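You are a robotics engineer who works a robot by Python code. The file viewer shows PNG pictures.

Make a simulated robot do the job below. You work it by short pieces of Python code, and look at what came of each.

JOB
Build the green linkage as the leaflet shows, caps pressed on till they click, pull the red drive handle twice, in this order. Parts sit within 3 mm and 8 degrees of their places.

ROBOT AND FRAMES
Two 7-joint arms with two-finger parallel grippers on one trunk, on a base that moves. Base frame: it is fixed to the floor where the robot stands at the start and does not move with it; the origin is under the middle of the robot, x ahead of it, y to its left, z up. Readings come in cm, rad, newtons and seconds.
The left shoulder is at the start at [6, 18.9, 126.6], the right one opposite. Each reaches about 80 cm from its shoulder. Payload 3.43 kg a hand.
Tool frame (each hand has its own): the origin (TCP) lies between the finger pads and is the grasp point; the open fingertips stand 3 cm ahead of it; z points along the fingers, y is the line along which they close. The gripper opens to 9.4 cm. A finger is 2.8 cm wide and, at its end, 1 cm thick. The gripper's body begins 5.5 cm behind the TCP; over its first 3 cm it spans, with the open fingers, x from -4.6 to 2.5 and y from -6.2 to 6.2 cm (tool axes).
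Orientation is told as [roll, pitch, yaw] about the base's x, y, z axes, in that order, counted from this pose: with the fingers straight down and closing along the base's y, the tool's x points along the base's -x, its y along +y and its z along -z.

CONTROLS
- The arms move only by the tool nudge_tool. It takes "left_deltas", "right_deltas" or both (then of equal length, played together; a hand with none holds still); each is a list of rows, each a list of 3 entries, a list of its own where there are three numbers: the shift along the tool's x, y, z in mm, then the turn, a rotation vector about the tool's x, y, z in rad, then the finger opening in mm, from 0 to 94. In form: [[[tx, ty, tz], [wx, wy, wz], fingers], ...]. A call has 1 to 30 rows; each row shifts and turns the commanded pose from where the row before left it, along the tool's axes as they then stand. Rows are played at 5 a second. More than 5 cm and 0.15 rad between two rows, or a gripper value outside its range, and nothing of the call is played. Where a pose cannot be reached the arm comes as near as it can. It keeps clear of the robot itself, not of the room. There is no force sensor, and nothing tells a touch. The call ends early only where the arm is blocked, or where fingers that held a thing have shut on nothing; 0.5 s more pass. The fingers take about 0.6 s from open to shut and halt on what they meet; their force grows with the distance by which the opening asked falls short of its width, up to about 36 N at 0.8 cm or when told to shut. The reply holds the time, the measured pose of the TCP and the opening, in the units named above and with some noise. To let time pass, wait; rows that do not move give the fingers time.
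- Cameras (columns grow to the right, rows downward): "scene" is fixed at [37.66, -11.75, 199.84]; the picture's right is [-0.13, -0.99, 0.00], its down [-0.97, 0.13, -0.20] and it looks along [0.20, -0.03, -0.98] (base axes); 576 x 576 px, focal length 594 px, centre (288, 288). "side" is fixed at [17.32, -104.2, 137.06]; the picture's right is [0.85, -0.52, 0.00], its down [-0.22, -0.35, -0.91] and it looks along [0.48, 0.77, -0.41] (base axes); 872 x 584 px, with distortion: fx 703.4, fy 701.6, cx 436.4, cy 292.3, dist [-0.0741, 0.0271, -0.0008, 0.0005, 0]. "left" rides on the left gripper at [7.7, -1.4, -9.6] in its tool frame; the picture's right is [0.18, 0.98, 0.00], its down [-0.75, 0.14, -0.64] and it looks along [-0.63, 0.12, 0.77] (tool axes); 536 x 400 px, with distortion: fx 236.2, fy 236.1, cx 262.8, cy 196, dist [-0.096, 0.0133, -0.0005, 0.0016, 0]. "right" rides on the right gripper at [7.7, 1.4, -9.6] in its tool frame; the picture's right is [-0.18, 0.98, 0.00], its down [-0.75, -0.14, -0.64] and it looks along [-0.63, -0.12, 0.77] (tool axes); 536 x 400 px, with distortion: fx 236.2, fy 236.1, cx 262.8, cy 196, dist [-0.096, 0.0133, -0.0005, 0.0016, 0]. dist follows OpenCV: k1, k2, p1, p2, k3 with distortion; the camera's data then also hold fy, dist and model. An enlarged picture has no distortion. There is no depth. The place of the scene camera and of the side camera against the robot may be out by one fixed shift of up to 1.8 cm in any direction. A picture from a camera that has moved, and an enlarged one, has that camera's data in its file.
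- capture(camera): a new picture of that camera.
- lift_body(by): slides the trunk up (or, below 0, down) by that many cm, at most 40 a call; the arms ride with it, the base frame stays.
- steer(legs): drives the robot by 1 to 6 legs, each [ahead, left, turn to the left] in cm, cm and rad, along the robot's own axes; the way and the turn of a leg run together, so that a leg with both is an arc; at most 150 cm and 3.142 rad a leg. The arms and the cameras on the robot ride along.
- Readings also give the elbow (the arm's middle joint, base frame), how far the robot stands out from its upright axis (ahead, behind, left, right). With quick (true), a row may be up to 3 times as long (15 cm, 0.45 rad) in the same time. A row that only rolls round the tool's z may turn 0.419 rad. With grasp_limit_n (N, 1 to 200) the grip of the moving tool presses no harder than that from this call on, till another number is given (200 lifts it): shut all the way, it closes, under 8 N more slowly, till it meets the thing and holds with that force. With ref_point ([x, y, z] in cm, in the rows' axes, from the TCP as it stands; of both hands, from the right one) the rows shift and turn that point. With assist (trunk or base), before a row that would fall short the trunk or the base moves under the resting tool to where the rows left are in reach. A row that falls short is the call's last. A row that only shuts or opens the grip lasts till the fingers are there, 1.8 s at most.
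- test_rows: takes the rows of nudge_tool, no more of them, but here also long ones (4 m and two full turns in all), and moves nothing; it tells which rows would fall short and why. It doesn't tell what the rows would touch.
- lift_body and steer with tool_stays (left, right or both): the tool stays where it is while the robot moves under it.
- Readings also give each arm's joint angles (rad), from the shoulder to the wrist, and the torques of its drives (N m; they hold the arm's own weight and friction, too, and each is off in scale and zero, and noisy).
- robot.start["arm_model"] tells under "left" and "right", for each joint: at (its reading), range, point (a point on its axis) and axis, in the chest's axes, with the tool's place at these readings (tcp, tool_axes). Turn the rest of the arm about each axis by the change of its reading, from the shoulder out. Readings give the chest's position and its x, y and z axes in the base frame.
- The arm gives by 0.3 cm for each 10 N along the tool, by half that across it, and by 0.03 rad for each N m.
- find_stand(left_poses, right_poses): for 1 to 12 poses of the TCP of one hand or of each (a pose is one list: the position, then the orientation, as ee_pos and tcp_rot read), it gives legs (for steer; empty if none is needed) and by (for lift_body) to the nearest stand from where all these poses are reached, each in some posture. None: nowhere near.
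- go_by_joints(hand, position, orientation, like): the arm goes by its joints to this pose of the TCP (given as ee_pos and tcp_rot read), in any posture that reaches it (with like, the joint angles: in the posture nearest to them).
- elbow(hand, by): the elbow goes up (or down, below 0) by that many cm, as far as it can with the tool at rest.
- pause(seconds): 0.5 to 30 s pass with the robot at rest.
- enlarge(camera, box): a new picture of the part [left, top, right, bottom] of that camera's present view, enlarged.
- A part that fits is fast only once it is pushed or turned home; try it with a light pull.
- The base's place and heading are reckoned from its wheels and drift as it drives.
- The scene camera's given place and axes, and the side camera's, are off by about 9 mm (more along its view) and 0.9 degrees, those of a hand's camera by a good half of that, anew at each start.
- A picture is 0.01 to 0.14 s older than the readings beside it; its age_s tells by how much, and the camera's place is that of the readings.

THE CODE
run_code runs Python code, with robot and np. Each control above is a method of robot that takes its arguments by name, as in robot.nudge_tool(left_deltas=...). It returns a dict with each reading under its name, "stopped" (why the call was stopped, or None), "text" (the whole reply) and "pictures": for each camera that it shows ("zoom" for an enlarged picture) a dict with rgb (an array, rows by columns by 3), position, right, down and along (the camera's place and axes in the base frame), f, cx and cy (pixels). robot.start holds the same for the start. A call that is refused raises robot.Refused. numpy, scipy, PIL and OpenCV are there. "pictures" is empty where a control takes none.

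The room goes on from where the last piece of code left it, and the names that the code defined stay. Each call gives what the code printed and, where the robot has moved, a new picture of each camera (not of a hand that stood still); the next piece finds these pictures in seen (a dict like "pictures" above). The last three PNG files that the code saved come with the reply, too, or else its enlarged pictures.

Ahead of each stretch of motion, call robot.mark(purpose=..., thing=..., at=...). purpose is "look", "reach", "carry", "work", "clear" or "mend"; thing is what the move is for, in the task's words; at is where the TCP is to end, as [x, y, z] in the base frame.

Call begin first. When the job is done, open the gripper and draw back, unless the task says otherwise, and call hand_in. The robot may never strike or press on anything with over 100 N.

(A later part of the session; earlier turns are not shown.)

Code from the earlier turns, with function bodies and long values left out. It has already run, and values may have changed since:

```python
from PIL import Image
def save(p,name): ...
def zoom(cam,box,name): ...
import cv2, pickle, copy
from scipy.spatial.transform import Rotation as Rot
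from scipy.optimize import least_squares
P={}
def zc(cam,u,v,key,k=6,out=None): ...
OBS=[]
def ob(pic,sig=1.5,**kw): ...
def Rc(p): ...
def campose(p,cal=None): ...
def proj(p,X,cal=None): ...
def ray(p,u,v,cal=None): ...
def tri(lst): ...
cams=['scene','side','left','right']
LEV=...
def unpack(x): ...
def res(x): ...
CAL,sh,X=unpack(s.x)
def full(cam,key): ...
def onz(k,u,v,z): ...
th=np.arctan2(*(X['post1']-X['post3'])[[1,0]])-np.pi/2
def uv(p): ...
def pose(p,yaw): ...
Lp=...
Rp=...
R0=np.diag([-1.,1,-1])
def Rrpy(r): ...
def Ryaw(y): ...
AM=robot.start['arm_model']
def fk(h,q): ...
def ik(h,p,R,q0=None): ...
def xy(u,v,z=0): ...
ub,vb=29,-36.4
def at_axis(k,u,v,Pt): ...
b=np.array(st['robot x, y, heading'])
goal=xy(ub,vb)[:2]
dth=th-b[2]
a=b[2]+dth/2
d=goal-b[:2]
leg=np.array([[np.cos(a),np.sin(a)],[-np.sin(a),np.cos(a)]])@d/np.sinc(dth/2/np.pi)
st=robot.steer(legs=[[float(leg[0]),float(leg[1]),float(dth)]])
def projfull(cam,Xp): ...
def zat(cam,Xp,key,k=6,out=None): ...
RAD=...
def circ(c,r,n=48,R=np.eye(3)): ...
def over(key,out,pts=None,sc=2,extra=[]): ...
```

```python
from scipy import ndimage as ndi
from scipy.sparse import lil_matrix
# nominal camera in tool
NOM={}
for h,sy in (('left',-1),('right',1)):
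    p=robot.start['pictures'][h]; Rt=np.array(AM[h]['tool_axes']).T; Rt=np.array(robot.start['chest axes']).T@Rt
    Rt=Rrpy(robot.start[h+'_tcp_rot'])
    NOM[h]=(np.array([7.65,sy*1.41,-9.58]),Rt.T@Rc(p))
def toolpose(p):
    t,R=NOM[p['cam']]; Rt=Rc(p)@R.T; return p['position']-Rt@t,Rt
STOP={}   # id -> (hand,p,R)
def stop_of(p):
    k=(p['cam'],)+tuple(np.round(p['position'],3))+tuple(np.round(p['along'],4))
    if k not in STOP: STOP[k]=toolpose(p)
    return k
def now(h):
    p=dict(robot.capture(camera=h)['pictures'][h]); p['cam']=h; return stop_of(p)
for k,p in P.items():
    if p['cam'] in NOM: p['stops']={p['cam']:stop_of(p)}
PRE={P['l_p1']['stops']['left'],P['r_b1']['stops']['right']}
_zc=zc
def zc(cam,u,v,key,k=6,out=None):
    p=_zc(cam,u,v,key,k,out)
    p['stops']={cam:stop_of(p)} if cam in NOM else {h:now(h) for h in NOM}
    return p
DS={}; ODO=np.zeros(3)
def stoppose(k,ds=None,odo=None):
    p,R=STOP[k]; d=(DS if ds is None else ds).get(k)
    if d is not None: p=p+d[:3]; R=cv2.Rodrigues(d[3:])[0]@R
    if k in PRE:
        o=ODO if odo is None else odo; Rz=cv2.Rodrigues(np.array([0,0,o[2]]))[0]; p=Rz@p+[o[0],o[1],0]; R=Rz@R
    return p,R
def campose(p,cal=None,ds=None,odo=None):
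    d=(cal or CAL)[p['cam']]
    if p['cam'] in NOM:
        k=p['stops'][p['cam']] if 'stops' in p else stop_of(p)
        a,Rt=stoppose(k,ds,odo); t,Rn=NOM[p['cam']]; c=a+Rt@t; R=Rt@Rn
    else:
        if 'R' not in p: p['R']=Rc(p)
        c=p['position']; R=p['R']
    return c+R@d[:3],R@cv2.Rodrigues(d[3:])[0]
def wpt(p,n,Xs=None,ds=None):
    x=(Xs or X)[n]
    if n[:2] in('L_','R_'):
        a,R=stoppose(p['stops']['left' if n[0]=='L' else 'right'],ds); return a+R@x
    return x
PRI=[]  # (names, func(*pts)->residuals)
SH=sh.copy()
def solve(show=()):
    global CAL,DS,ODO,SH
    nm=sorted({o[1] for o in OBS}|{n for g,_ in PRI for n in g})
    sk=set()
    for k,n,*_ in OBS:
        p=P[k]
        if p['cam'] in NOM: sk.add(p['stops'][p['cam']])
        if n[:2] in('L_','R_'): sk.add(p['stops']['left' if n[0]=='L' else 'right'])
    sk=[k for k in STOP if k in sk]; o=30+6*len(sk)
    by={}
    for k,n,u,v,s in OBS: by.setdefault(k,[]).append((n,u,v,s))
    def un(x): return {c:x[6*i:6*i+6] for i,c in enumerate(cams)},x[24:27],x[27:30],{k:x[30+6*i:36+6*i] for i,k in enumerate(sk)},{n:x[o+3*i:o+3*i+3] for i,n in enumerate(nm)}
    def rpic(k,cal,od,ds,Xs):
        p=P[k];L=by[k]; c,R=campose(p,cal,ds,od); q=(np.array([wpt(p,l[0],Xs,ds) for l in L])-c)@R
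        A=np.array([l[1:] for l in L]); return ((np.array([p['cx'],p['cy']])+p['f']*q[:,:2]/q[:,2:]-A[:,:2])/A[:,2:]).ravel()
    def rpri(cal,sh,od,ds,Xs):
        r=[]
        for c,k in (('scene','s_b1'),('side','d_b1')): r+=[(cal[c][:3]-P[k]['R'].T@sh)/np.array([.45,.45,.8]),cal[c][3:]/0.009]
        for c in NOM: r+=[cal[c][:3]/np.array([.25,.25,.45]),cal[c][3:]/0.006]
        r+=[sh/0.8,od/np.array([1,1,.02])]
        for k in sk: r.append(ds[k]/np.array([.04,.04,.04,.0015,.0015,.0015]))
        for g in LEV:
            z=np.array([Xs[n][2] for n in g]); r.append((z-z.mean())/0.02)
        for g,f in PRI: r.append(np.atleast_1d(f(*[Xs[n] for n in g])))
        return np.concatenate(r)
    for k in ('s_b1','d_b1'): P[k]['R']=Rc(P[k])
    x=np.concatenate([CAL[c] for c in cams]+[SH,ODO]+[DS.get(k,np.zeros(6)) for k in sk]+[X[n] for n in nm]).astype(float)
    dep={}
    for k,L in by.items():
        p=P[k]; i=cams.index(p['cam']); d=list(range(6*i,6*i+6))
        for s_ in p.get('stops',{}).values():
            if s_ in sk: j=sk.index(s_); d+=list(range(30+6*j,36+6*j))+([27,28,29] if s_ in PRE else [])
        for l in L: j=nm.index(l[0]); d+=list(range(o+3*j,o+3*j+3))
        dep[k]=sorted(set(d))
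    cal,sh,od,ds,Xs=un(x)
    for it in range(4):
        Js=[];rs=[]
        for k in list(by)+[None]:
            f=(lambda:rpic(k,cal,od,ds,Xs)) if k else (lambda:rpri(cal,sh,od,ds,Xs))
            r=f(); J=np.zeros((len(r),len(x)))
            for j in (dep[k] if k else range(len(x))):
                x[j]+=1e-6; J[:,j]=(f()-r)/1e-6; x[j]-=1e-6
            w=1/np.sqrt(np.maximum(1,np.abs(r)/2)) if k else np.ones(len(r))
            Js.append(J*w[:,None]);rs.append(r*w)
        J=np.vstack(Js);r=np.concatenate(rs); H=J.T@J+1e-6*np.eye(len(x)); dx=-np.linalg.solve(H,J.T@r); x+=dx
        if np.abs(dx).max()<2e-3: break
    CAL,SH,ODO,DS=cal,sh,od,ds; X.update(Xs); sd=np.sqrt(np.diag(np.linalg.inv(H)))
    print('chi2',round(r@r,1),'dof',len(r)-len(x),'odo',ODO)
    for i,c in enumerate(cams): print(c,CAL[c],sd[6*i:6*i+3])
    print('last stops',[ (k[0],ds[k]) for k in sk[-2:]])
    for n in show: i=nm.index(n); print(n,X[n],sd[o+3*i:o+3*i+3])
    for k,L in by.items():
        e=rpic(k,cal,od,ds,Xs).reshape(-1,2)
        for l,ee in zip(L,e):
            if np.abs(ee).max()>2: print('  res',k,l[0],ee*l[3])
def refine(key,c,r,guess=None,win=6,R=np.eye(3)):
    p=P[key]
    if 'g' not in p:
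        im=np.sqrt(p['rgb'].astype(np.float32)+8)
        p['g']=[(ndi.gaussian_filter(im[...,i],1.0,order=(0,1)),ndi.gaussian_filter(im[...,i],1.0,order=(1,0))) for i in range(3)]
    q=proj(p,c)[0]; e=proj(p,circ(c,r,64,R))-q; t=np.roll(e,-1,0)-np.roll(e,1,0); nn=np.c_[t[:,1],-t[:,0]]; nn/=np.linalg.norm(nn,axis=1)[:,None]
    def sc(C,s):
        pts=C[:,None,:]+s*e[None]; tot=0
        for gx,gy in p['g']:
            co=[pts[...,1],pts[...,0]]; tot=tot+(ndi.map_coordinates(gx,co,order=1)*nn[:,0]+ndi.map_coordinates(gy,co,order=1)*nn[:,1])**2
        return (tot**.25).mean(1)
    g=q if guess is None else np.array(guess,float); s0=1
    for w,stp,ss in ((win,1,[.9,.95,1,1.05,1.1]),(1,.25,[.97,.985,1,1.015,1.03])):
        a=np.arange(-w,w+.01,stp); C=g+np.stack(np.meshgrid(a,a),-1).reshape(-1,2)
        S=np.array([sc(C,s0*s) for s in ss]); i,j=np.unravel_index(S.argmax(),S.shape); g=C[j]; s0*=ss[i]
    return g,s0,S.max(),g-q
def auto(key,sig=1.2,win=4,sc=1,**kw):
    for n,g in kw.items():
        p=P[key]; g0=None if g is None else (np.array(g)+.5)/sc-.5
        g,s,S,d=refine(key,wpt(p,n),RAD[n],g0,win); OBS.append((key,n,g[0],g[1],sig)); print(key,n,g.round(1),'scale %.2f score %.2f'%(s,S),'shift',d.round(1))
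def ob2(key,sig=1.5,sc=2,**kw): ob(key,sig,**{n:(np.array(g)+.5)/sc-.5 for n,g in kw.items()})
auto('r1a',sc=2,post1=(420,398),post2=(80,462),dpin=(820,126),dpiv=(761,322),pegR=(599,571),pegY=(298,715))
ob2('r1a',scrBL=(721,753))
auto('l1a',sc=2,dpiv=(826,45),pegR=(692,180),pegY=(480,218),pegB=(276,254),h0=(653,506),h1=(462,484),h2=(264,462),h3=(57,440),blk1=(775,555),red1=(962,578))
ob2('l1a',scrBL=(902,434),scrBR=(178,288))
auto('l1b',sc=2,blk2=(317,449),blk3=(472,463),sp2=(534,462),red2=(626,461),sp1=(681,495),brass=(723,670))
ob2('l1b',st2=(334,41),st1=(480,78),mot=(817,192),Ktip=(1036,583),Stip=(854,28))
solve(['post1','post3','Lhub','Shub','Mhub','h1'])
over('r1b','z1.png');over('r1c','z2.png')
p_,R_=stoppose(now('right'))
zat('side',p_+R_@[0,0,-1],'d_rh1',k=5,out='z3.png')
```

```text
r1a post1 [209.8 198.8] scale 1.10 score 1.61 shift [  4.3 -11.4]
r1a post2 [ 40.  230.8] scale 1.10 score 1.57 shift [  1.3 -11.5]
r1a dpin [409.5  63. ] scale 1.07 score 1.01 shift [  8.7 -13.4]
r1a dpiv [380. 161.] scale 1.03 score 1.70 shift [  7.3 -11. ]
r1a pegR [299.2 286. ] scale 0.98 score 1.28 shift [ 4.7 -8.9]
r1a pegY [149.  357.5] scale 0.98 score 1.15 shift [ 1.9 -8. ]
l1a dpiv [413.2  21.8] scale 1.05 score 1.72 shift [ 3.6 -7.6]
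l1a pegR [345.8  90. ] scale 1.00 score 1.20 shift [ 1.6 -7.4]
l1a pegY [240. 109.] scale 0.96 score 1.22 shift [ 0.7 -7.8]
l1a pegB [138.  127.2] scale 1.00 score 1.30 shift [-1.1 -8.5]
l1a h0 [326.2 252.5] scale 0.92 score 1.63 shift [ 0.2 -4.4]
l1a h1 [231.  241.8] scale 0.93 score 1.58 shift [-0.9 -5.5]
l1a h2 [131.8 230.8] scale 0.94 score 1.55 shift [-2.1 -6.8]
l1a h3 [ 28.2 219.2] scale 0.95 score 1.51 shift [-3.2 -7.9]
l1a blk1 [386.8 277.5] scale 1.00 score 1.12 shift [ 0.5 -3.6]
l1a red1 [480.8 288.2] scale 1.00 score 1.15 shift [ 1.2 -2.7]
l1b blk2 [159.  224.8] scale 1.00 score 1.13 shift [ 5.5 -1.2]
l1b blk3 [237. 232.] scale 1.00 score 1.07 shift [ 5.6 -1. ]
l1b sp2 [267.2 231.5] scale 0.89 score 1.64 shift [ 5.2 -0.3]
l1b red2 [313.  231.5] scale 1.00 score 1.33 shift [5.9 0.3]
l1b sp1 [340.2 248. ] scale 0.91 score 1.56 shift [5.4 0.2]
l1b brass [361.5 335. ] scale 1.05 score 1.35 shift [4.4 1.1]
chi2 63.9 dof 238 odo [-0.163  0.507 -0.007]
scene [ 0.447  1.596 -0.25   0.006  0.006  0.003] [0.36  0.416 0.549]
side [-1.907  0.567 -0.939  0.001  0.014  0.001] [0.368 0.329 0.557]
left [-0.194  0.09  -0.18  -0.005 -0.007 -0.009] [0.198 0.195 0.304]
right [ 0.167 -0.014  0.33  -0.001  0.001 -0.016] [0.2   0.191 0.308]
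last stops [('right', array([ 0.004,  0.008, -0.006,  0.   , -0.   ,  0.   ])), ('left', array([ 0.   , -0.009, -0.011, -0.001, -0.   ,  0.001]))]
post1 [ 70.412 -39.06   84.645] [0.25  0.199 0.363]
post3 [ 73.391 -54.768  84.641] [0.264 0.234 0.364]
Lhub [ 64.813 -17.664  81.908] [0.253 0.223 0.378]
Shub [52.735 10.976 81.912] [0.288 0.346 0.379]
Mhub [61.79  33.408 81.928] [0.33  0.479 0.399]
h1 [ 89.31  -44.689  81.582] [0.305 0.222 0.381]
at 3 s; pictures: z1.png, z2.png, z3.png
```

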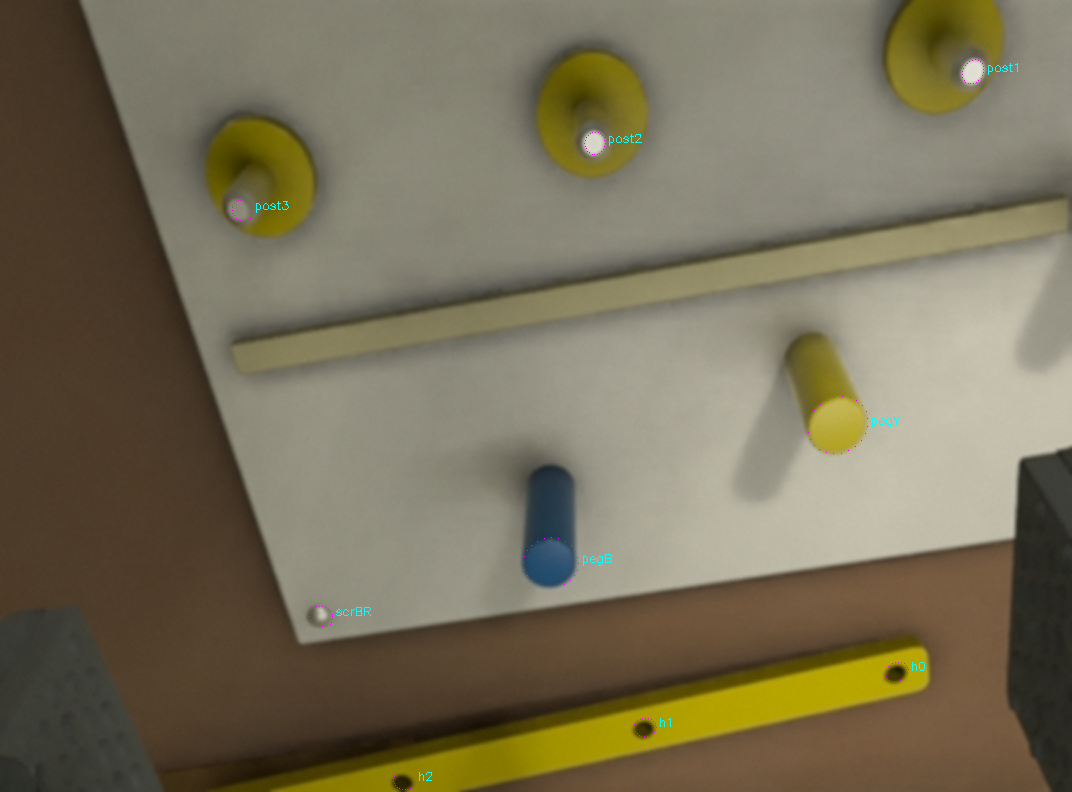

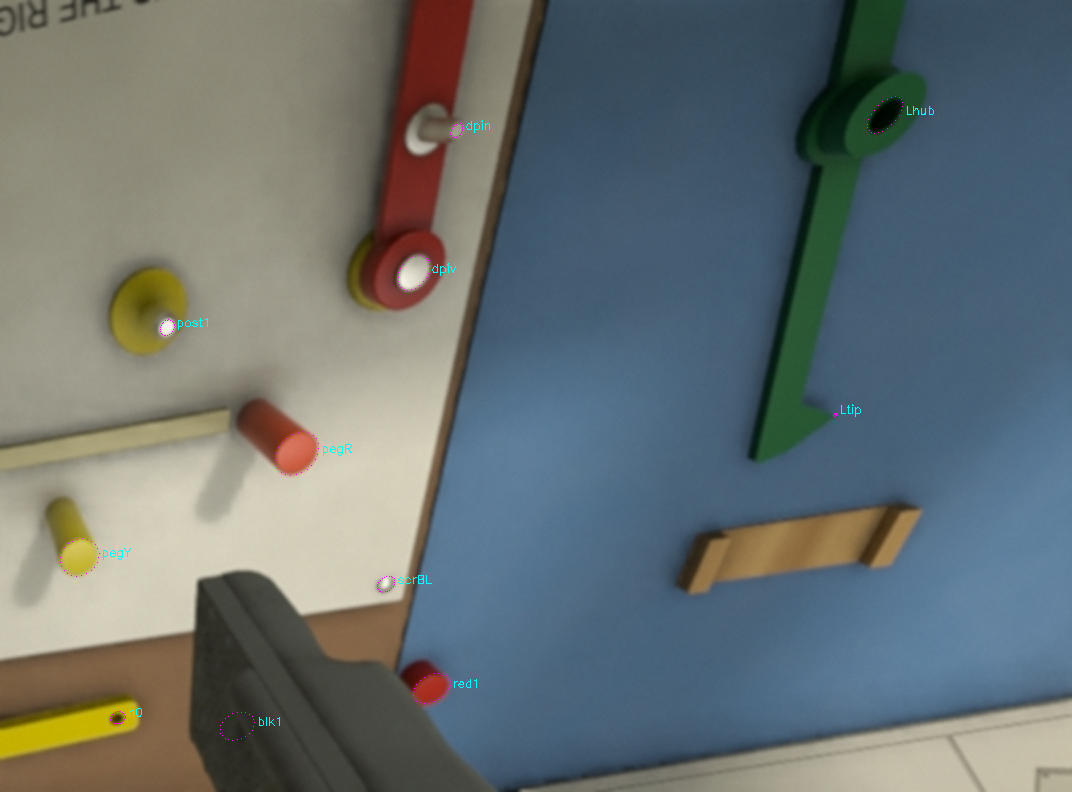

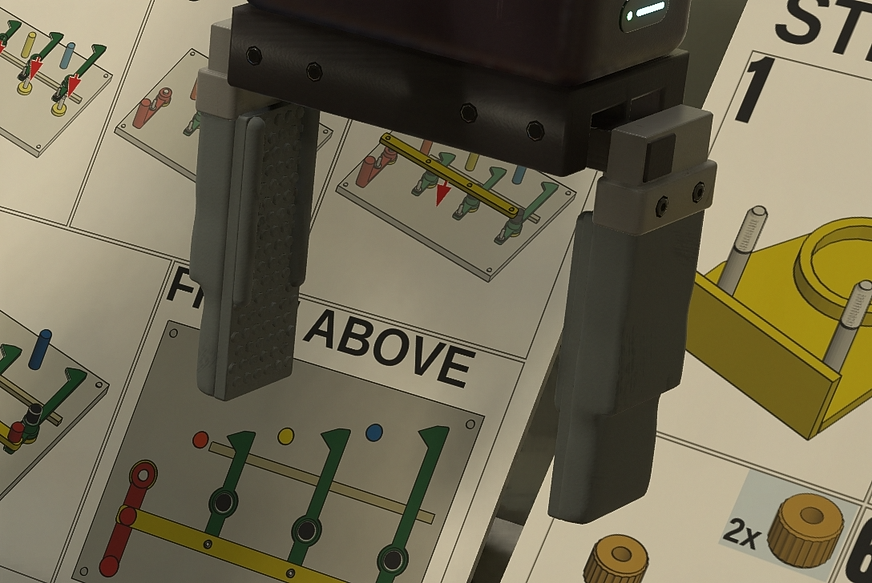

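```python
auto('r1b',post3=None,pegB=None,h0=None,h1=None)
auto('r1c',Lhub=None,red1=None)
def mont(keys,out,cols=2):
    ims=[P[k]['rgb'] for k in keys]; H=max(i.shape[0] for i in ims); W=max(i.shape[1] for i in ims)
    H=400 if H<=400 else H
    M=np.zeros((H*((len(ims)+cols-1)//cols),W*cols,3),np.uint8)
    for i,im in enumerate(ims): M[(i//cols)*H:(i//cols)*H+im.shape[0],(i%cols)*W:(i%cols)*W+im.shape[1]]=im
    Image.fromarray(M).save(out)
for h,k in (('right','rf'),('left','lf')):
    pts=[(180,178),(355,150),(125,295),(378,277)] if h=='right' else [(182,152),(350,180),(165,274),(397,297)]
    for i,(u,v) in enumerate(pts): zc(h,u,v,k+str(i),k=4)
mont(['rf0','rf1','rf2','rf3'],'z1.png'); mont(['lf0','lf1','lf2','lf3'],'z2.png')
zc('scene',465,150,'s_rh1',out='z3.png')
```

```text
r1b post3 [118.6 104.6] scale 1.01 score 1.03 shift [-2.  -0.2]
r1b pegB [274.1 281.3] scale 0.96 score 1.19 shift [-1.   0.2]
r1b h0 [447.1 336.7] scale 0.87 score 1.52 shift [-0.8  1.2]
r1b h1 [321.4 364.2] scale 0.87 score 1.45 shift [-0.8  1. ]
r1c Lhub [442.3  57.3] scale 0.89 score 1.43 shift [0.2 0.2]
r1c red1 [215.1 344.1] scale 0.94 score 1.18 shift [-0.2  0.2]
at 3 s; pictures: z1.png, z2.png, z3.png
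```

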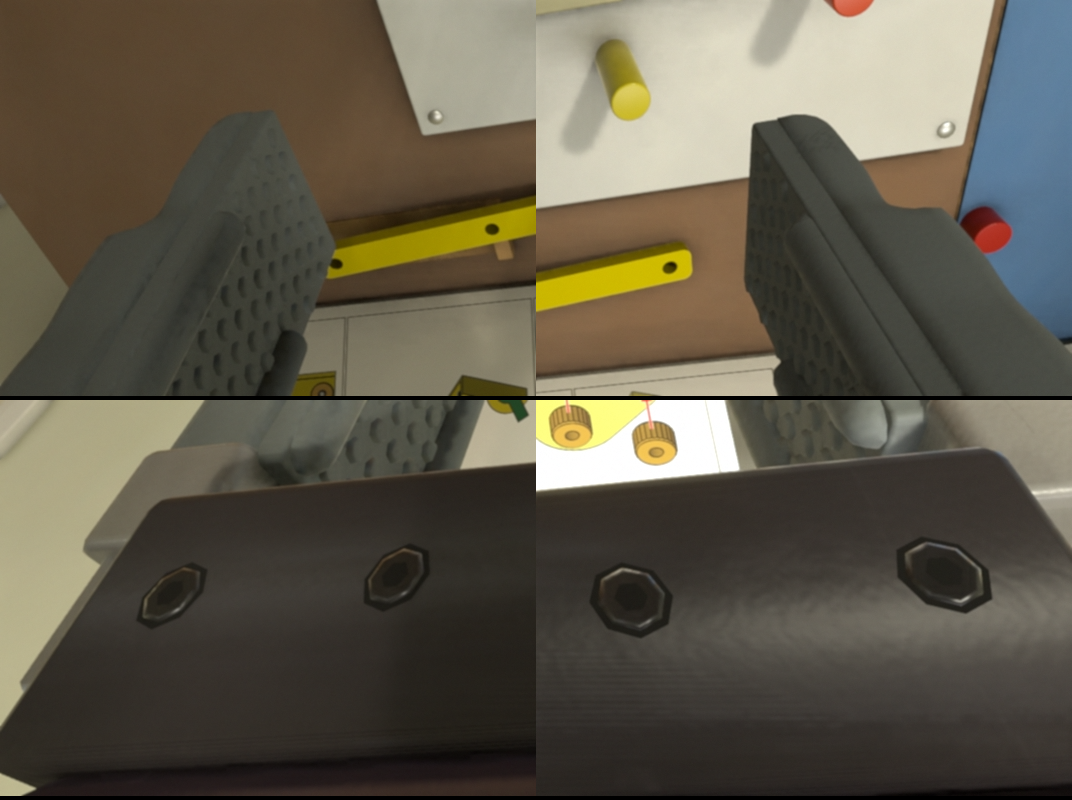

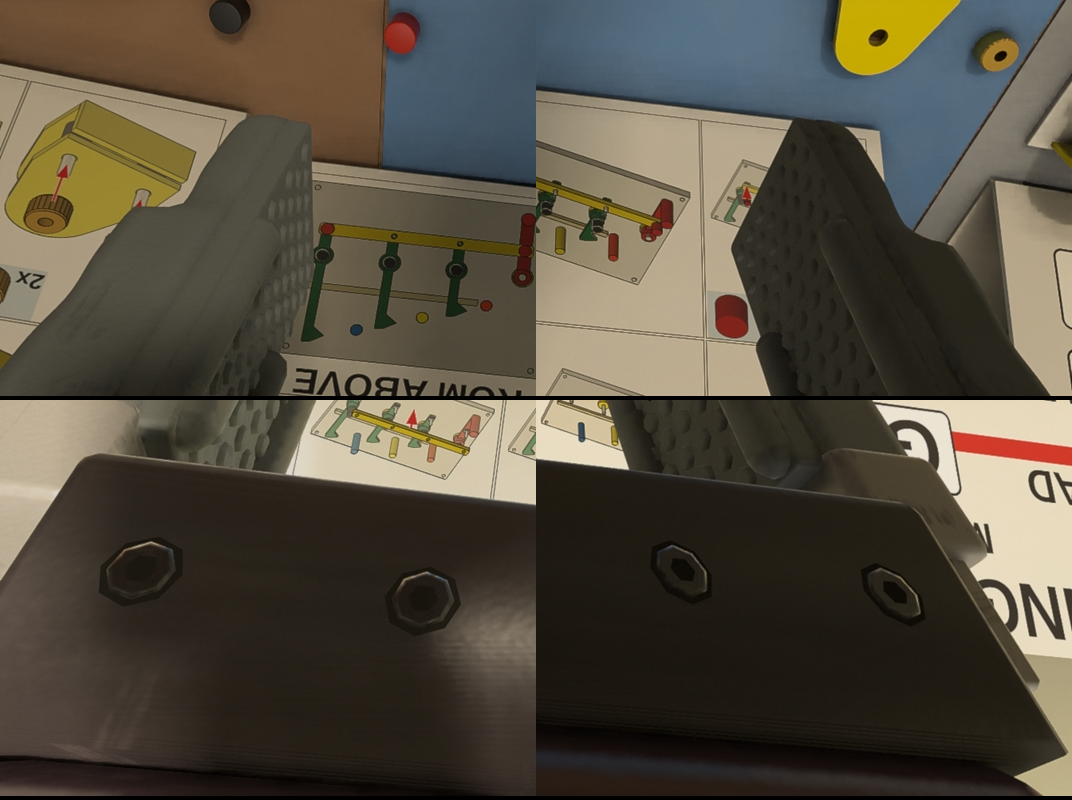

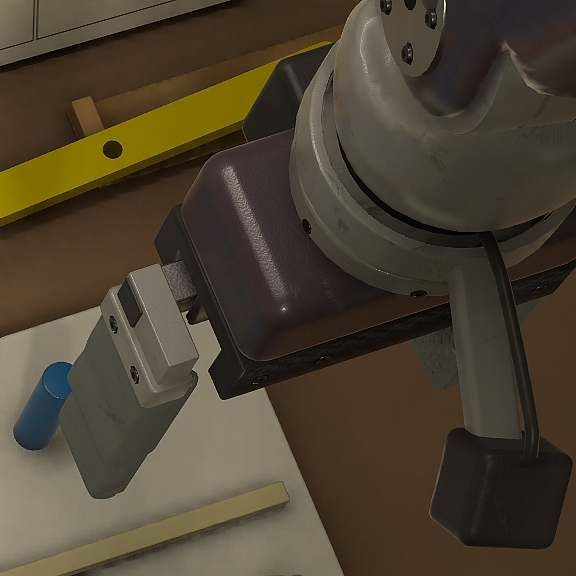

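```python
for k in ('d_lh','s_lh','s_rh'): P[k]['stops']={'left':P['l_p1']['stops']['left'],'right':P['r_b1']['stops']['right']}
ob('rf0',2.5,R_cpm=(275,113),R_cmm=(335,246)); ob('rf1',2.5,R_cpp=(216,124),R_cmp=(209,286))
ob('rf2',2,R_som=(172,195),R_sim=(397,177)); ob('rf3',2,R_sip=(95,200),R_sop=(408,174))
ob('lf0',2.5,L_cpm=(310,124),L_cmm=(314,288)); ob('lf1',2.5,L_cpp=(257,118),L_cmp=(195,247))
ob('lf2',2,L_som=(141,171),L_sim=(423,201)); ob('lf3',2,L_sip=(145,172),L_sop=(357,194))
ob('d_rh1',1.5,R_sop=(254,55),R_sip=(314,71),R_sim=(468,113),R_som=(535,130),R_cpp=(226,401),R_cmp=(293,375),R_fpm=(662,206),R_fmm=(699,192))
ob('s_rh1',1.5,R_sop=(259,381),R_sip=(321,360),R_som=(541,289),R_fmp=(113,324),R_fpp=(135,374))
ob('d_lh',2,L_fpm=(450,181),L_fmm=(530,168),L_som=(311,82),L_sim=(289,57),L_cpp=(322,390))
ob('s_lh',2,L_fmm=(408,254),L_fpm=(415,326))
X['G_c']=np.array([1.3,4.7,3.]);X['G_so']=np.array([2.2,4.2,-4.5]);X['G_si']=np.array([2.2,2.3,-4.5]);X['G_f']=np.array([.7,6.2,-3.5])
sg={'p':1,'m':-1}
for n in sorted({o[1] for o in OBS if o[1][:2] in('L_','R_')}):
    b=n[2:]
    if b[0]=='s': g='G_'+b[:2]; m=np.array([1,sg[b[2]],1])
    else: g='G_'+b[0]; m=np.array([sg[b[1]],sg[b[2]],1])
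    X[n]=X[g]*m; PRI.append(([n,g],lambda a,b,m=m:(a-b*m)/0.015))
PRI.append((['G_c'],lambda c:np.array([(c[2]-3)/.08,(c[1]-4.7)/.08])))
solve(['G_c','G_so','G_si','G_f','post1','post3','Lhub','Lpin','Ltip','Shub','Mhub','h1'])
print(now('right'),stoppose(now('right')))
```

```text
chi2 4398.3 dof 312 odo [-0.723  0.462 -0.007]
scene [ 0.439  1.018 -1.144 -0.003  0.007 -0.004] [0.148 0.149 0.153]
side [-1.891  0.639 -2.512  0.     0.01   0.001] [0.148 0.163 0.136]
left [-0.282 -0.233 -0.428 -0.007 -0.004 -0.012] [0.02  0.056 0.079]
right [ 0.059 -0.028  0.107  0.002  0.002 -0.019] [0.017 0.055 0.076]
last stops [('right', array([-0.009, -0.056,  0.051, -0.001,  0.002,  0.003])), ('left', array([-0.086,  0.03 ,  0.127,  0.   ,  0.004,  0.003]))]
G_c [1.415 4.935 2.997] [0.018 0.023 0.075]
G_so [ 2.546  4.087 -6.706] [0.035 0.021 0.085]
G_si [ 2.5    2.26  -6.681] [0.037 0.016 0.085]
G_f [ 0.764  6.287 -4.862] [0.025 0.031 0.09 ]
post1 [ 70.114 -39.24   84.49 ] [0.06  0.053 0.098]
post3 [ 73.216 -55.114  84.468] [0.067 0.059 0.099]
Lhub [ 64.287 -17.751  81.889] [0.067 0.064 0.105]
Lpin [ 60.93  -19.147  82.787] [0.067 0.063 0.106]
Ltip [ 72.974 -12.022  80.746] [0.077 0.07  0.108]
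Shub [51.944 10.989 81.917] [0.084 0.094 0.107]
Mhub [60.892 33.518 82.071] [0.11  0.144 0.144]
h1 [ 89.23  -44.865  81.364] [0.08  0.064 0.109]
  res d_p2 Stip [3.324 1.355]
  res lf0 L_cmm [ -1.07  -12.768]
  res d_rh1 R_sim [ 5.082 -1.257]
  res d_rh1 R_som [ 4.316 -1.071]
  res d_rh1 R_fpm [-3.711  6.862]
  res d_rh1 R_fmm [-4.035  6.625]
  res s_rh1 R_som [3.573 0.583]
  res d_lh L_fpm [ -86.96  -754.208]
  res d_lh L_fmm [-103.873 -746.313]
  res d_lh L_som [ -54.759 -739.437]
  res d_lh L_sim [ -47.851 -722.159]
  res d_lh L_cpp [ -45.848 -722.299]
  res s_lh L_fmm [8.69  7.151]
  res s_lh L_fpm [8.036 5.376]
('right', np.float64(65.08), np.float64(-47.77), np.float64(116.55), np.float64(0.6388), np.float64(0.002), np.float64(-0.7694)) (array([ 72.803, -47.777, 106.984]), array([[-0.982, -0.189, -0.007],
       [-0.189,  0.982, -0.   ],
       [ 0.006,  0.001, -1.   ]]))
at 3 s; pictures: none, as the robot has not moved
```

```python
OBS[:]=[(k,('R_'+n[2:] if k=='d_lh' else n),u,v,s) for k,n,u,v,s in OBS]
solve(); solve(['G_c','G_so','G_si','G_f','post1','post3','Lhub','Lpin','Ltip','Shub','Mhub','h1'])
print(DS.values())
tp=[n for n in X if n[:2]=='R_']
over('d_rh1','z1.png',[],extra=[(n,wpt(P['d_rh1'],n),.03) for n in tp])
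over('lf0','z2.png',[],extra=[(n,wpt(P['lf0'],n),.03) for n in ('L_cmm','L_cpm')])
```

```text
chi2 161.3 dof 312 odo [-0.604  0.345 -0.006]
scene [ 0.748  1.88  -0.622  0.006  0.004 -0.002] [0.142 0.129 0.136]
side [-1.793  0.76  -1.705 -0.001  0.011 -0.002] [0.126 0.134 0.104]
left [-0.265 -0.233 -0.124 -0.006 -0.004 -0.011] [0.018 0.055 0.074]
right [ 0.058 -0.057  0.374  0.001  0.002 -0.019] [0.016 0.054 0.071]
last stops [('right', array([-0.077, -0.037, -0.089, -0.   , -0.001,  0.002])), ('left', array([-0.036,  0.01 ,  0.058, -0.001,  0.001,  0.003]))]
  res lf0 L_cmm [ -1.26  -12.067]
  res d_lh R_fpm [ 8.451 -0.174]
  res d_lh R_fmm [ 9.247 -0.386]
  res d_lh R_som [ 8.724 -1.178]
  res d_lh R_sim [ 8.255 -0.346]
  res d_lh R_cpp [ 9.368 -0.3  ]
  res s_lh L_fpm [ 3.168 -4.915]
chi2 144.2 dof 312 odo [-0.479  0.303 -0.006]
scene [ 0.786  1.796 -0.412  0.006  0.004 -0.002] [0.142 0.129 0.136]
side [-1.726  0.759 -1.438 -0.     0.011 -0.002] [0.125 0.134 0.104]
left [-0.258 -0.235 -0.081 -0.006 -0.005 -0.011] [0.018 0.055 0.074]
right [ 0.056 -0.061  0.414  0.001  0.002 -0.018] [0.016 0.054 0.071]
last stops [('right', array([-0.061, -0.025, -0.09 , -0.   , -0.001,  0.002])), ('left', array([-0.028, -0.   ,  0.055, -0.001,  0.001,  0.003]))]
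G_c [1.393 4.821 2.972] [0.017 0.02  0.075]
G_so [ 2.493  3.984 -6.522] [0.028 0.019 0.082]
G_si [ 2.471  2.193 -6.512] [0.029 0.015 0.082]
G_f [ 0.758  6.344 -4.947] [0.017 0.027 0.082]
post1 [ 70.322 -39.209  84.379] [0.056 0.052 0.095]
post3 [ 73.383 -54.969  84.378] [0.062 0.057 0.096]
Lhub [ 64.609 -17.777  81.606] [0.063 0.063 0.101]
Lpin [ 61.291 -19.175  82.478] [0.063 0.062 0.102]
Ltip [ 73.303 -12.05   80.451] [0.076 0.069 0.105]
Shub [52.347 10.879 81.608] [0.08  0.09  0.103]
Mhub [61.348 33.47  81.556] [0.109 0.137 0.141]
h1 [ 89.337 -44.779  81.297] [0.077 0.061 0.105]
  res lf0 L_cmm [ -0.988 -11.972]
  res d_lh R_fpm [ 6.415 -0.25 ]
  res d_lh R_fmm [ 7.273 -0.478]
  res d_lh R_som [ 6.808 -1.198]
  res d_lh R_sim [ 6.35  -0.371]
  res d_lh R_cpp [ 7.835 -0.34 ]
  res s_lh L_fpm [ 2.159 -5.149]
dict_values([array([ 0.062,  0.047,  0.05 , -0.001, -0.001, -0.   ]), array([ 0.032, -0.02 , -0.014, -0.001,  0.001,  0.001]), array([-0.061, -0.025, -0.09 , -0.   , -0.001,  0.002]), array([-0.028, -0.   ,  0.055, -0.001,  0.001,  0.003])])
at 3 s; pictures: z1.png, z2.png
```

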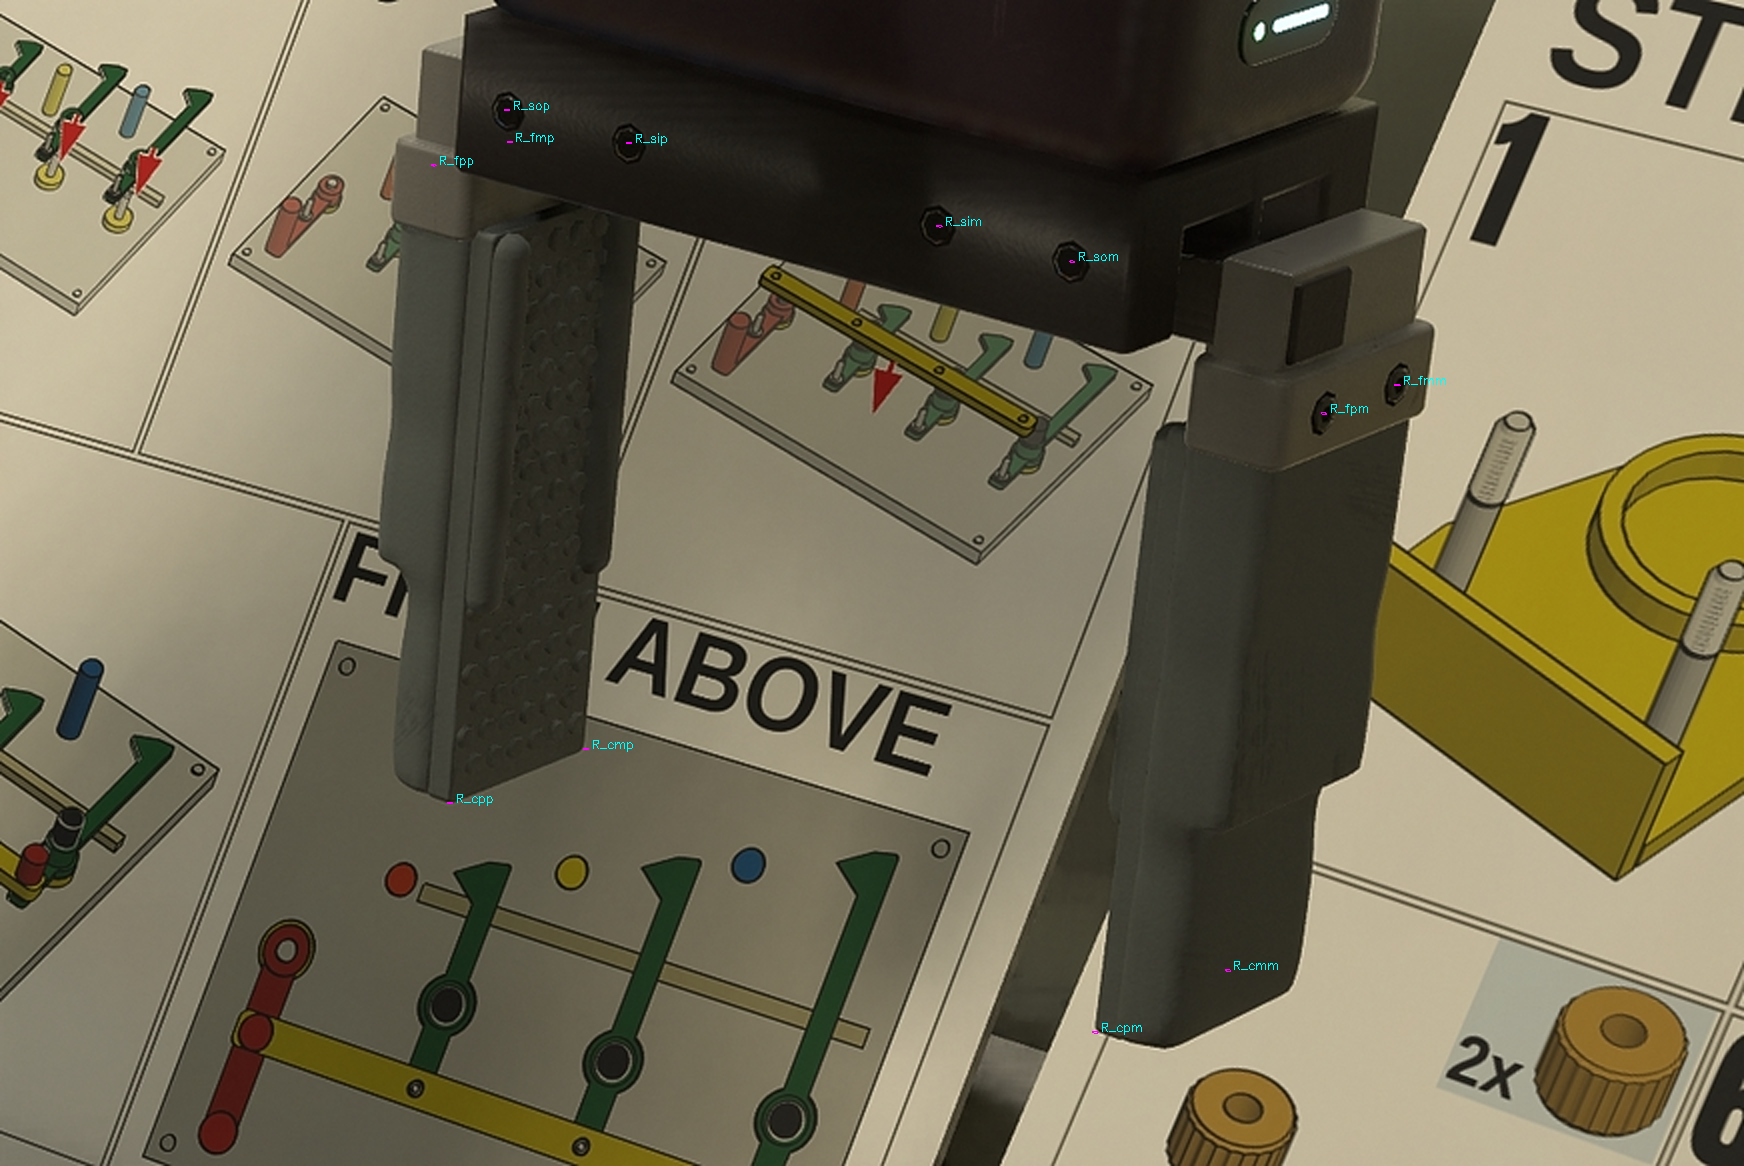

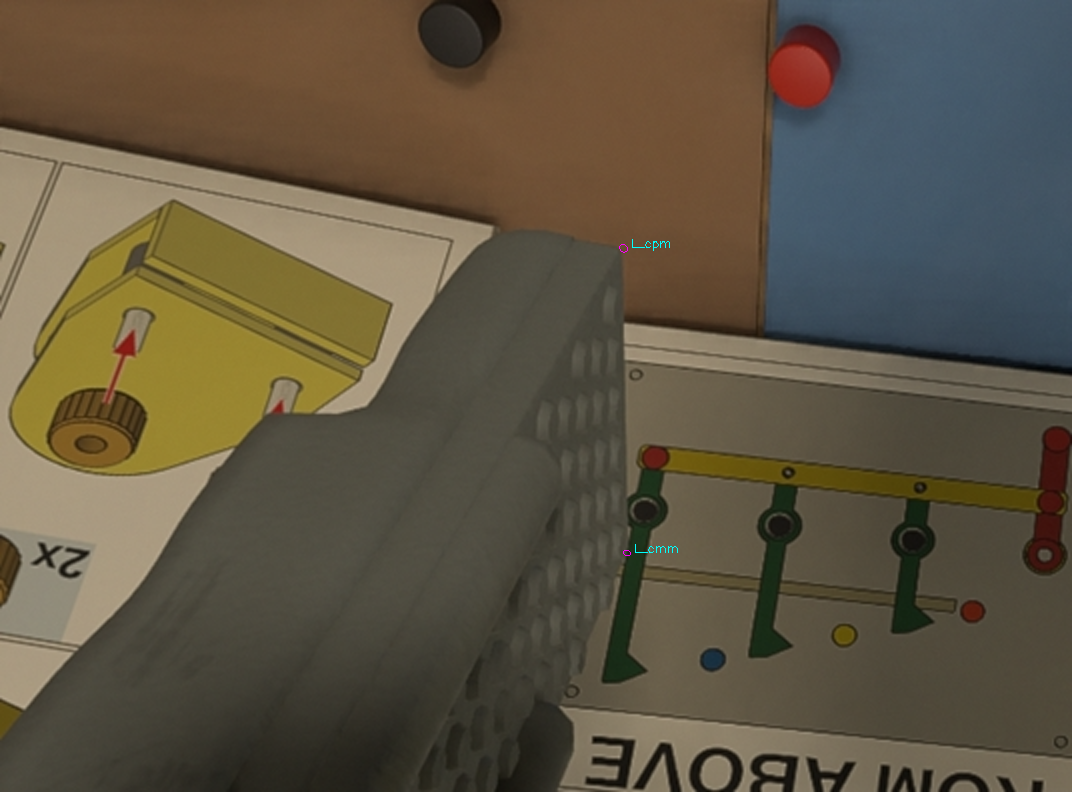

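```python
import inspect, math
OBS[:]=[((k,n,313.,277.,s) if (k,n)==('lf0','L_cmm') else (k,n,u,v,s)) for k,n,u,v,s in OBS]
SSIG=np.array([.12,.12,.12,.003,.003,.003])
def solve(show=(),verbose=True):
    global CAL,DS,ODO,SH
    nm=sorted({o[1] for o in OBS}|{n for g,_ in PRI for n in g})
    sk=set()
    for k,n,*_ in OBS:
        p=P[k]
        if p['cam'] in NOM: sk.add(p['stops'][p['cam']])
        if n[:2] in('L_','R_'): sk.add(p['stops']['left' if n[0]=='L' else 'right'])
    sk=[k for k in STOP if k in sk]; o=30+6*len(sk)
    by={}
    for k,n,u,v,s in OBS: by.setdefault(k,[]).append((n,u,v,s))
    x=np.concatenate([CAL[c] for c in cams]+[SH,ODO]+[DS.get(k,np.zeros(6)) for k in sk]+[X[n] for n in nm]).astype(float)
    cal,sh,od,ds,Xs={c:x[6*i:6*i+6] for i,c in enumerate(cams)},x[24:27],x[27:30],{k:x[30+6*i:36+6*i] for i,k in enumerate(sk)},{n:x[o+3*i:o+3*i+3] for i,n in enumerate(nm)}
    ix=lambda g:[o+3*nm.index(n)+j for n in g for j in range(3)]
    def rpic(k):
        p=P[k];L=by[k]; c,R=campose(p,cal,ds,od); q=(np.array([wpt(p,l[0],Xs,ds) for l in L])-c)@R
        A=np.array([l[1:] for l in L]); return ((np.array([p['cx'],p['cy']])+p['f']*q[:,:2]/q[:,2:]-A[:,:2])/A[:,2:]).ravel()
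    def rpri():
        r=[]
        for c,k in (('scene','s_b1'),('side','d_b1')): r+=[(cal[c][:3]-P[k]['R'].T@sh)/np.array([.45,.45,.8]),cal[c][3:]/0.009]
        for c in NOM: r+=[cal[c][:3]/np.array([.25,.25,.45]),cal[c][3:]/0.008]
        r+=[sh/0.8,od/np.array([1,1,.02]),(x[30:o].reshape(-1,6)/SSIG).ravel()]
        return np.concatenate(r)
    F=[(rpri,range(o),0)]
    for g in LEV: F.append((lambda g=g:(np.array([Xs[n][2] for n in g])-np.mean([Xs[n][2] for n in g]))/.02,ix(g),0))
    for g,f in PRI: F.append((lambda g=g,f=f:np.atleast_1d(f(*[Xs[n] for n in g])).astype(float),ix(g),0))
    for k,L in by.items():
        p=P[k]; i=cams.index(p['cam']); d=list(range(6*i,6*i+6))
        for s_ in p.get('stops',{}).values():
            if s_ in sk: j=sk.index(s_); d+=list(range(30+6*j,36+6*j))+([27,28,29] if s_ in PRE else [])
        F.append((lambda k=k:rpic(k),sorted(set(d+ix([l[0] for l in L]))),1))
    for it in range(12):
        H=1e-6*np.eye(len(x)); b=np.zeros(len(x)); chi=0;nr=0
        for f,d,rob in F:
            d=list(d); r=f(); J=np.zeros((len(r),len(d)))
            for i,j in enumerate(d): x[j]+=1e-6; J[:,i]=(f()-r)/1e-6; x[j]-=1e-6
            w=1/np.sqrt(np.maximum(1,np.abs(r)/2.5)) if rob else np.ones(len(r))
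            J*=w[:,None]; r=r*w; H[np.ix_(d,d)]+=J.T@J; b[d]+=J.T@r; chi+=r@r; nr+=len(r)
        dx=-np.linalg.solve(H,b); x+=dx
        if np.abs(dx).max()<2e-3: break
    CAL,SH,ODO=cal,sh,od; DS.update(ds); X.update(Xs); sd=np.sqrt(np.diag(np.linalg.inv(H)))
    print('chi2',round(chi,1),'dof',nr-len(x),'it',it)
    if verbose:
        for i,c in enumerate(cams): print(c,CAL[c])
    print('last stops',[(k[0],ds[k]) for k in sk[-2:]])
    for n in show: i=nm.index(n); print(n,X[n],sd[o+3*i:o+3*i+3])
    for k,L in by.items():
        for l,ee in zip(L,rpic(k).reshape(-1,2)):
            if np.abs(ee).max()>2: print('  res',k,l[0],ee*l[3])
solve(['G_c','post1','post3','Lhub','Shub','Mhub']); print(list(DS.values()))

GRIP={'left':94.,'right':94.}
def cur(h): return stoppose(now(h))
def rpy(R): return Rot.from_matrix(R@R0).as_euler('xyz')
def bez(C,t):
    n=len(C)-1; return sum(math.comb(n,i)*((1-t)**(n-i)*t**i)[:,None]*np.array(C[i],float) for i in range(n+1))
def ss(t,a=0,b=1): t=np.clip((t-a)/(b-a),0,1); return t
def plan(h,ctrl,rot=None,grip=None,turn=(0,1),gr=(0,1),v=4.0,w=0.13,start=None):
    p0,Ra=start or cur(h); r0=rpy(Ra)
    if rot is None: r1=r0.copy()
    else:
        r1=np.array([0,0,rot],float) if np.isscalar(rot) else np.array(rot,float)
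        r0[2]+=2*np.pi*round((YAW[h]-r0[2])/2/np.pi)
    t=np.linspace(0,1,400); pos=bez([p0]+list(ctrl),t); rr=r0+ss(t,*turn)[:,None]*(r1-r0)
    g=GRIP[h]+ss(t,*gr)*((GRIP[h] if grip is None else grip)-GRIP[h])
    c=np.r_[0,np.cumsum(np.maximum(np.linalg.norm(np.diff(pos,axis=0),axis=1)/v,np.linalg.norm(np.diff(rr,axis=0),axis=1)/w)+1e-9)]
    return dict(h=h,pos=pos,rr=rr,g=g,c=c,n=int(np.ceil(c[-1]))+3,setyaw=rot is not None)
def rows(pl,n=None):
    n=n or pl['n']; i=np.arange(n)+.5; sp=np.minimum(1,np.minimum(i,n-i)/3); s=np.r_[0,np.cumsum(sp)]/sp.sum()*pl['c'][-1]
    I=lambda A:np.stack([np.interp(s,pl['c'],A[:,j]) for j in range(A.shape[1])],1)
    pos,rr,g=I(pl['pos']),I(pl['rr']),np.interp(s,pl['c'],pl['g']); out=[]
    for k in range(n):
        Ra,Rb=Rrpy(rr[k]),Rrpy(rr[k+1])
        out.append([(10*Ra.T@(pos[k+1]-pos[k])).tolist(),Rot.from_matrix(Ra.T@Rb).as_rotvec().tolist(),float(g[k+1])])
    return out
YAW={'left':.19,'right':.19}
def play(R,test=False,**kw):
    global st
    a={h+'_deltas':r for h,r in R.items()}
    if test: r=robot.test_rows(**a); print(r['text']); return r
    st=robot.nudge_tool(**a,**kw)
    for h,r in R.items():
        GRIP[h]=r[-1][2]; print(h,len(r),'rows',st['stopped'],st[h+'_ee_pos'],st[h+'_tcp_rot'],'w',st[h+'_gripper_width'],'q',st[h+'_joint angles'],'tq',st[h+'_joint torques'])
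    print('t',st['time_s'],'chest',st['chest position']); return st
def go(*pls,test=False,**kw):
    n=max(p['n'] for p in pls); r=play({p['h']:rows(p,n) for p in pls},test,**kw)
    if not test:
        for p in pls:
            if p['setyaw']: YAW[p['h']]=p['rr'][-1][2]
            print('aim',p['pos'][-1],p['rr'][-1])
    return r
def at(p,z): return np.array([p[0],p[1],z],float)
def mark(pu,thing,p): robot.mark(purpose=pu,thing=thing,at=[float(v) for v in p])
a=plan('right',[at(X['Lhub'],100),at(X['Lhub'],87.5)],0.93,36)
b=plan('left',[at(X['Shub']+[3,0,0],104),at(X['Shub'],87.5)],-0.95,36)
r=go(a,b,test=True); print(a['n'],b['n'])
```

```text
chi2 83.5 dof 312 it 2
scene [ 0.71   1.574 -0.164  0.004  0.005  0.001]
side [-1.76   0.849 -1.068  0.     0.012 -0.   ]
left [-0.233 -0.222  0.015 -0.005 -0.007 -0.007]
right [ 0.063 -0.046  0.487  0.002  0.002 -0.016]
last stops [('right', array([-0.098, -0.015, -0.179, -0.   , -0.002,  0.002])), ('left', array([-0.055, -0.04 ,  0.071, -0.001,  0.001,  0.004]))]
G_c [1.377 4.798 2.968] [0.017 0.023 0.075]
post1 [ 70.288 -39.195  84.376] [0.098 0.096 0.125]
post3 [ 73.296 -54.915  84.374] [0.111 0.114 0.125]
Lhub [ 64.643 -17.796  81.622] [0.096 0.094 0.132]
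Shub [52.493 10.857 81.624] [0.115 0.132 0.133]
Mhub [61.517 33.358 81.61 ] [0.151 0.194 0.168]
  res d_lh R_fpm [ 6.287 -0.374]
  res d_lh R_fmm [ 7.171 -0.746]
  res d_lh R_som [ 6.904 -1.057]
  res d_lh R_sim [ 6.018 -0.285]
  res d_lh R_cpp [ 7.033 -0.183]
  res s_lh L_fpm [ 1.105 -4.187]
[array([ 0.143,  0.097,  0.137, -0.001,  0.001, -0.   ]), array([ 0.047, -0.036, -0.024, -0.001,  0.   ,  0.001]), array([-0.098, -0.015, -0.179, -0.   , -0.002,  0.002]), array([-0.055, -0.04 ,  0.071, -0.001,  0.001,  0.004])]
every row is in reach
13 15
at 3 s; pictures: scene, side
```

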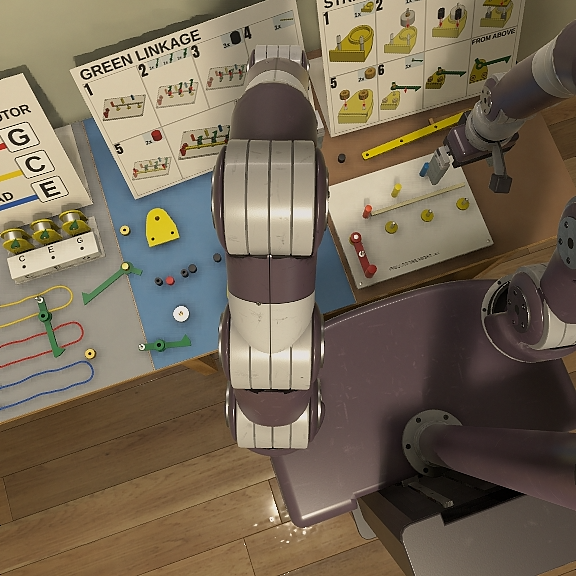

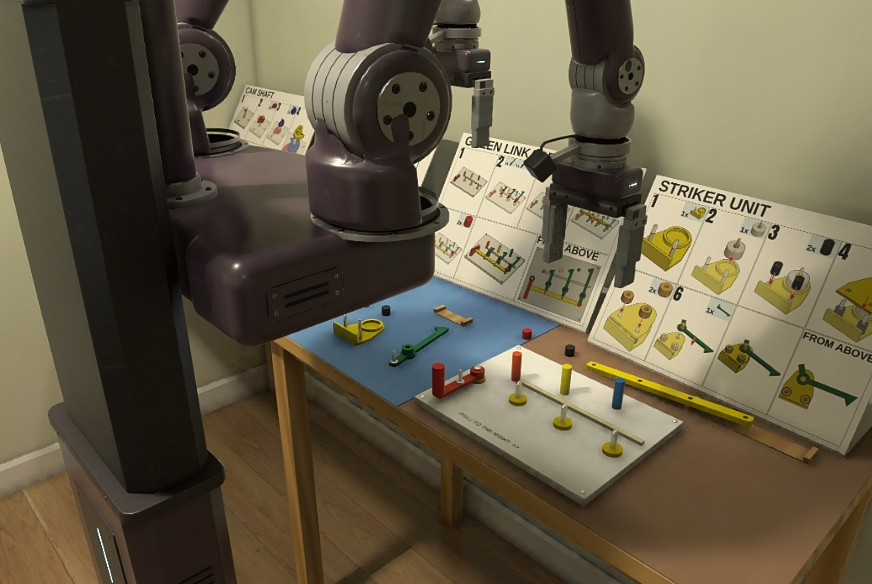

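```python
mark('reach','long and short green levers',at(X['Lhub'],87.5))
go(a,b)
print(cur('right')[0],rpy(cur('right')[1])); print(cur('left')[0],rpy(cur('left')[1]))
zat('right',X['Lhub'],'r2a',k=2.5); zc('right',268,200,'r2w',k=1)
zat('left',X['Shub'],'l2a',k=2.5); zc('left',268,200,'l2w',k=1)
over('r2w','z1.png'); over('l2w','z2.png')
zat('side',cur('right')[0],'d2',k=5); 
def overtool(k,out,h='R',sc=1,pts=None): over(k,out,pts if pts is not None else [n for n in X if n[1]!='_'],sc=sc,extra=[(n,wpt(P[k],n),.05) for n in X if n[:3]==h+'_s'])
overtool('d2','z3.png',sc=2)
```

```text
right 15 rows None [64.57, -17.84, 87.58] [-0.001, 0.002, 0.923] w 3.69 q [-0.791, 0.948, 0.494, 1.564, 0.005, 0.134, 0.051] tq [0.32, -14.15, -6.94, -1.76, -0.07, -0.06, -0.01]
left 15 rows None [52.6, 10.63, 87.72] [0.004, -0.002, -0.952] w 3.68 q [0.771, 0.876, 0.564, 1.915, -0.019, -0.218, -1.89] tq [0.01, -8.88, -4.64, 0.09, 0.02, 0.08, 0.0]
t 7.4 chest [35.09, -30.33, 126.64]
aim [ 64.643 -17.796  87.5  ] [0.   0.   0.93]
aim [52.493 10.857 87.5  ] [ 0.    0.   -0.95]
[ 64.722 -17.662  87.832] [0.001 0.003 0.921]
[52.559 10.734 87.647] [ 0.005 -0.003 -0.954]
at 7 s; pictures: scene, right, left, side, z1.png, z2.png, z3.png
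```

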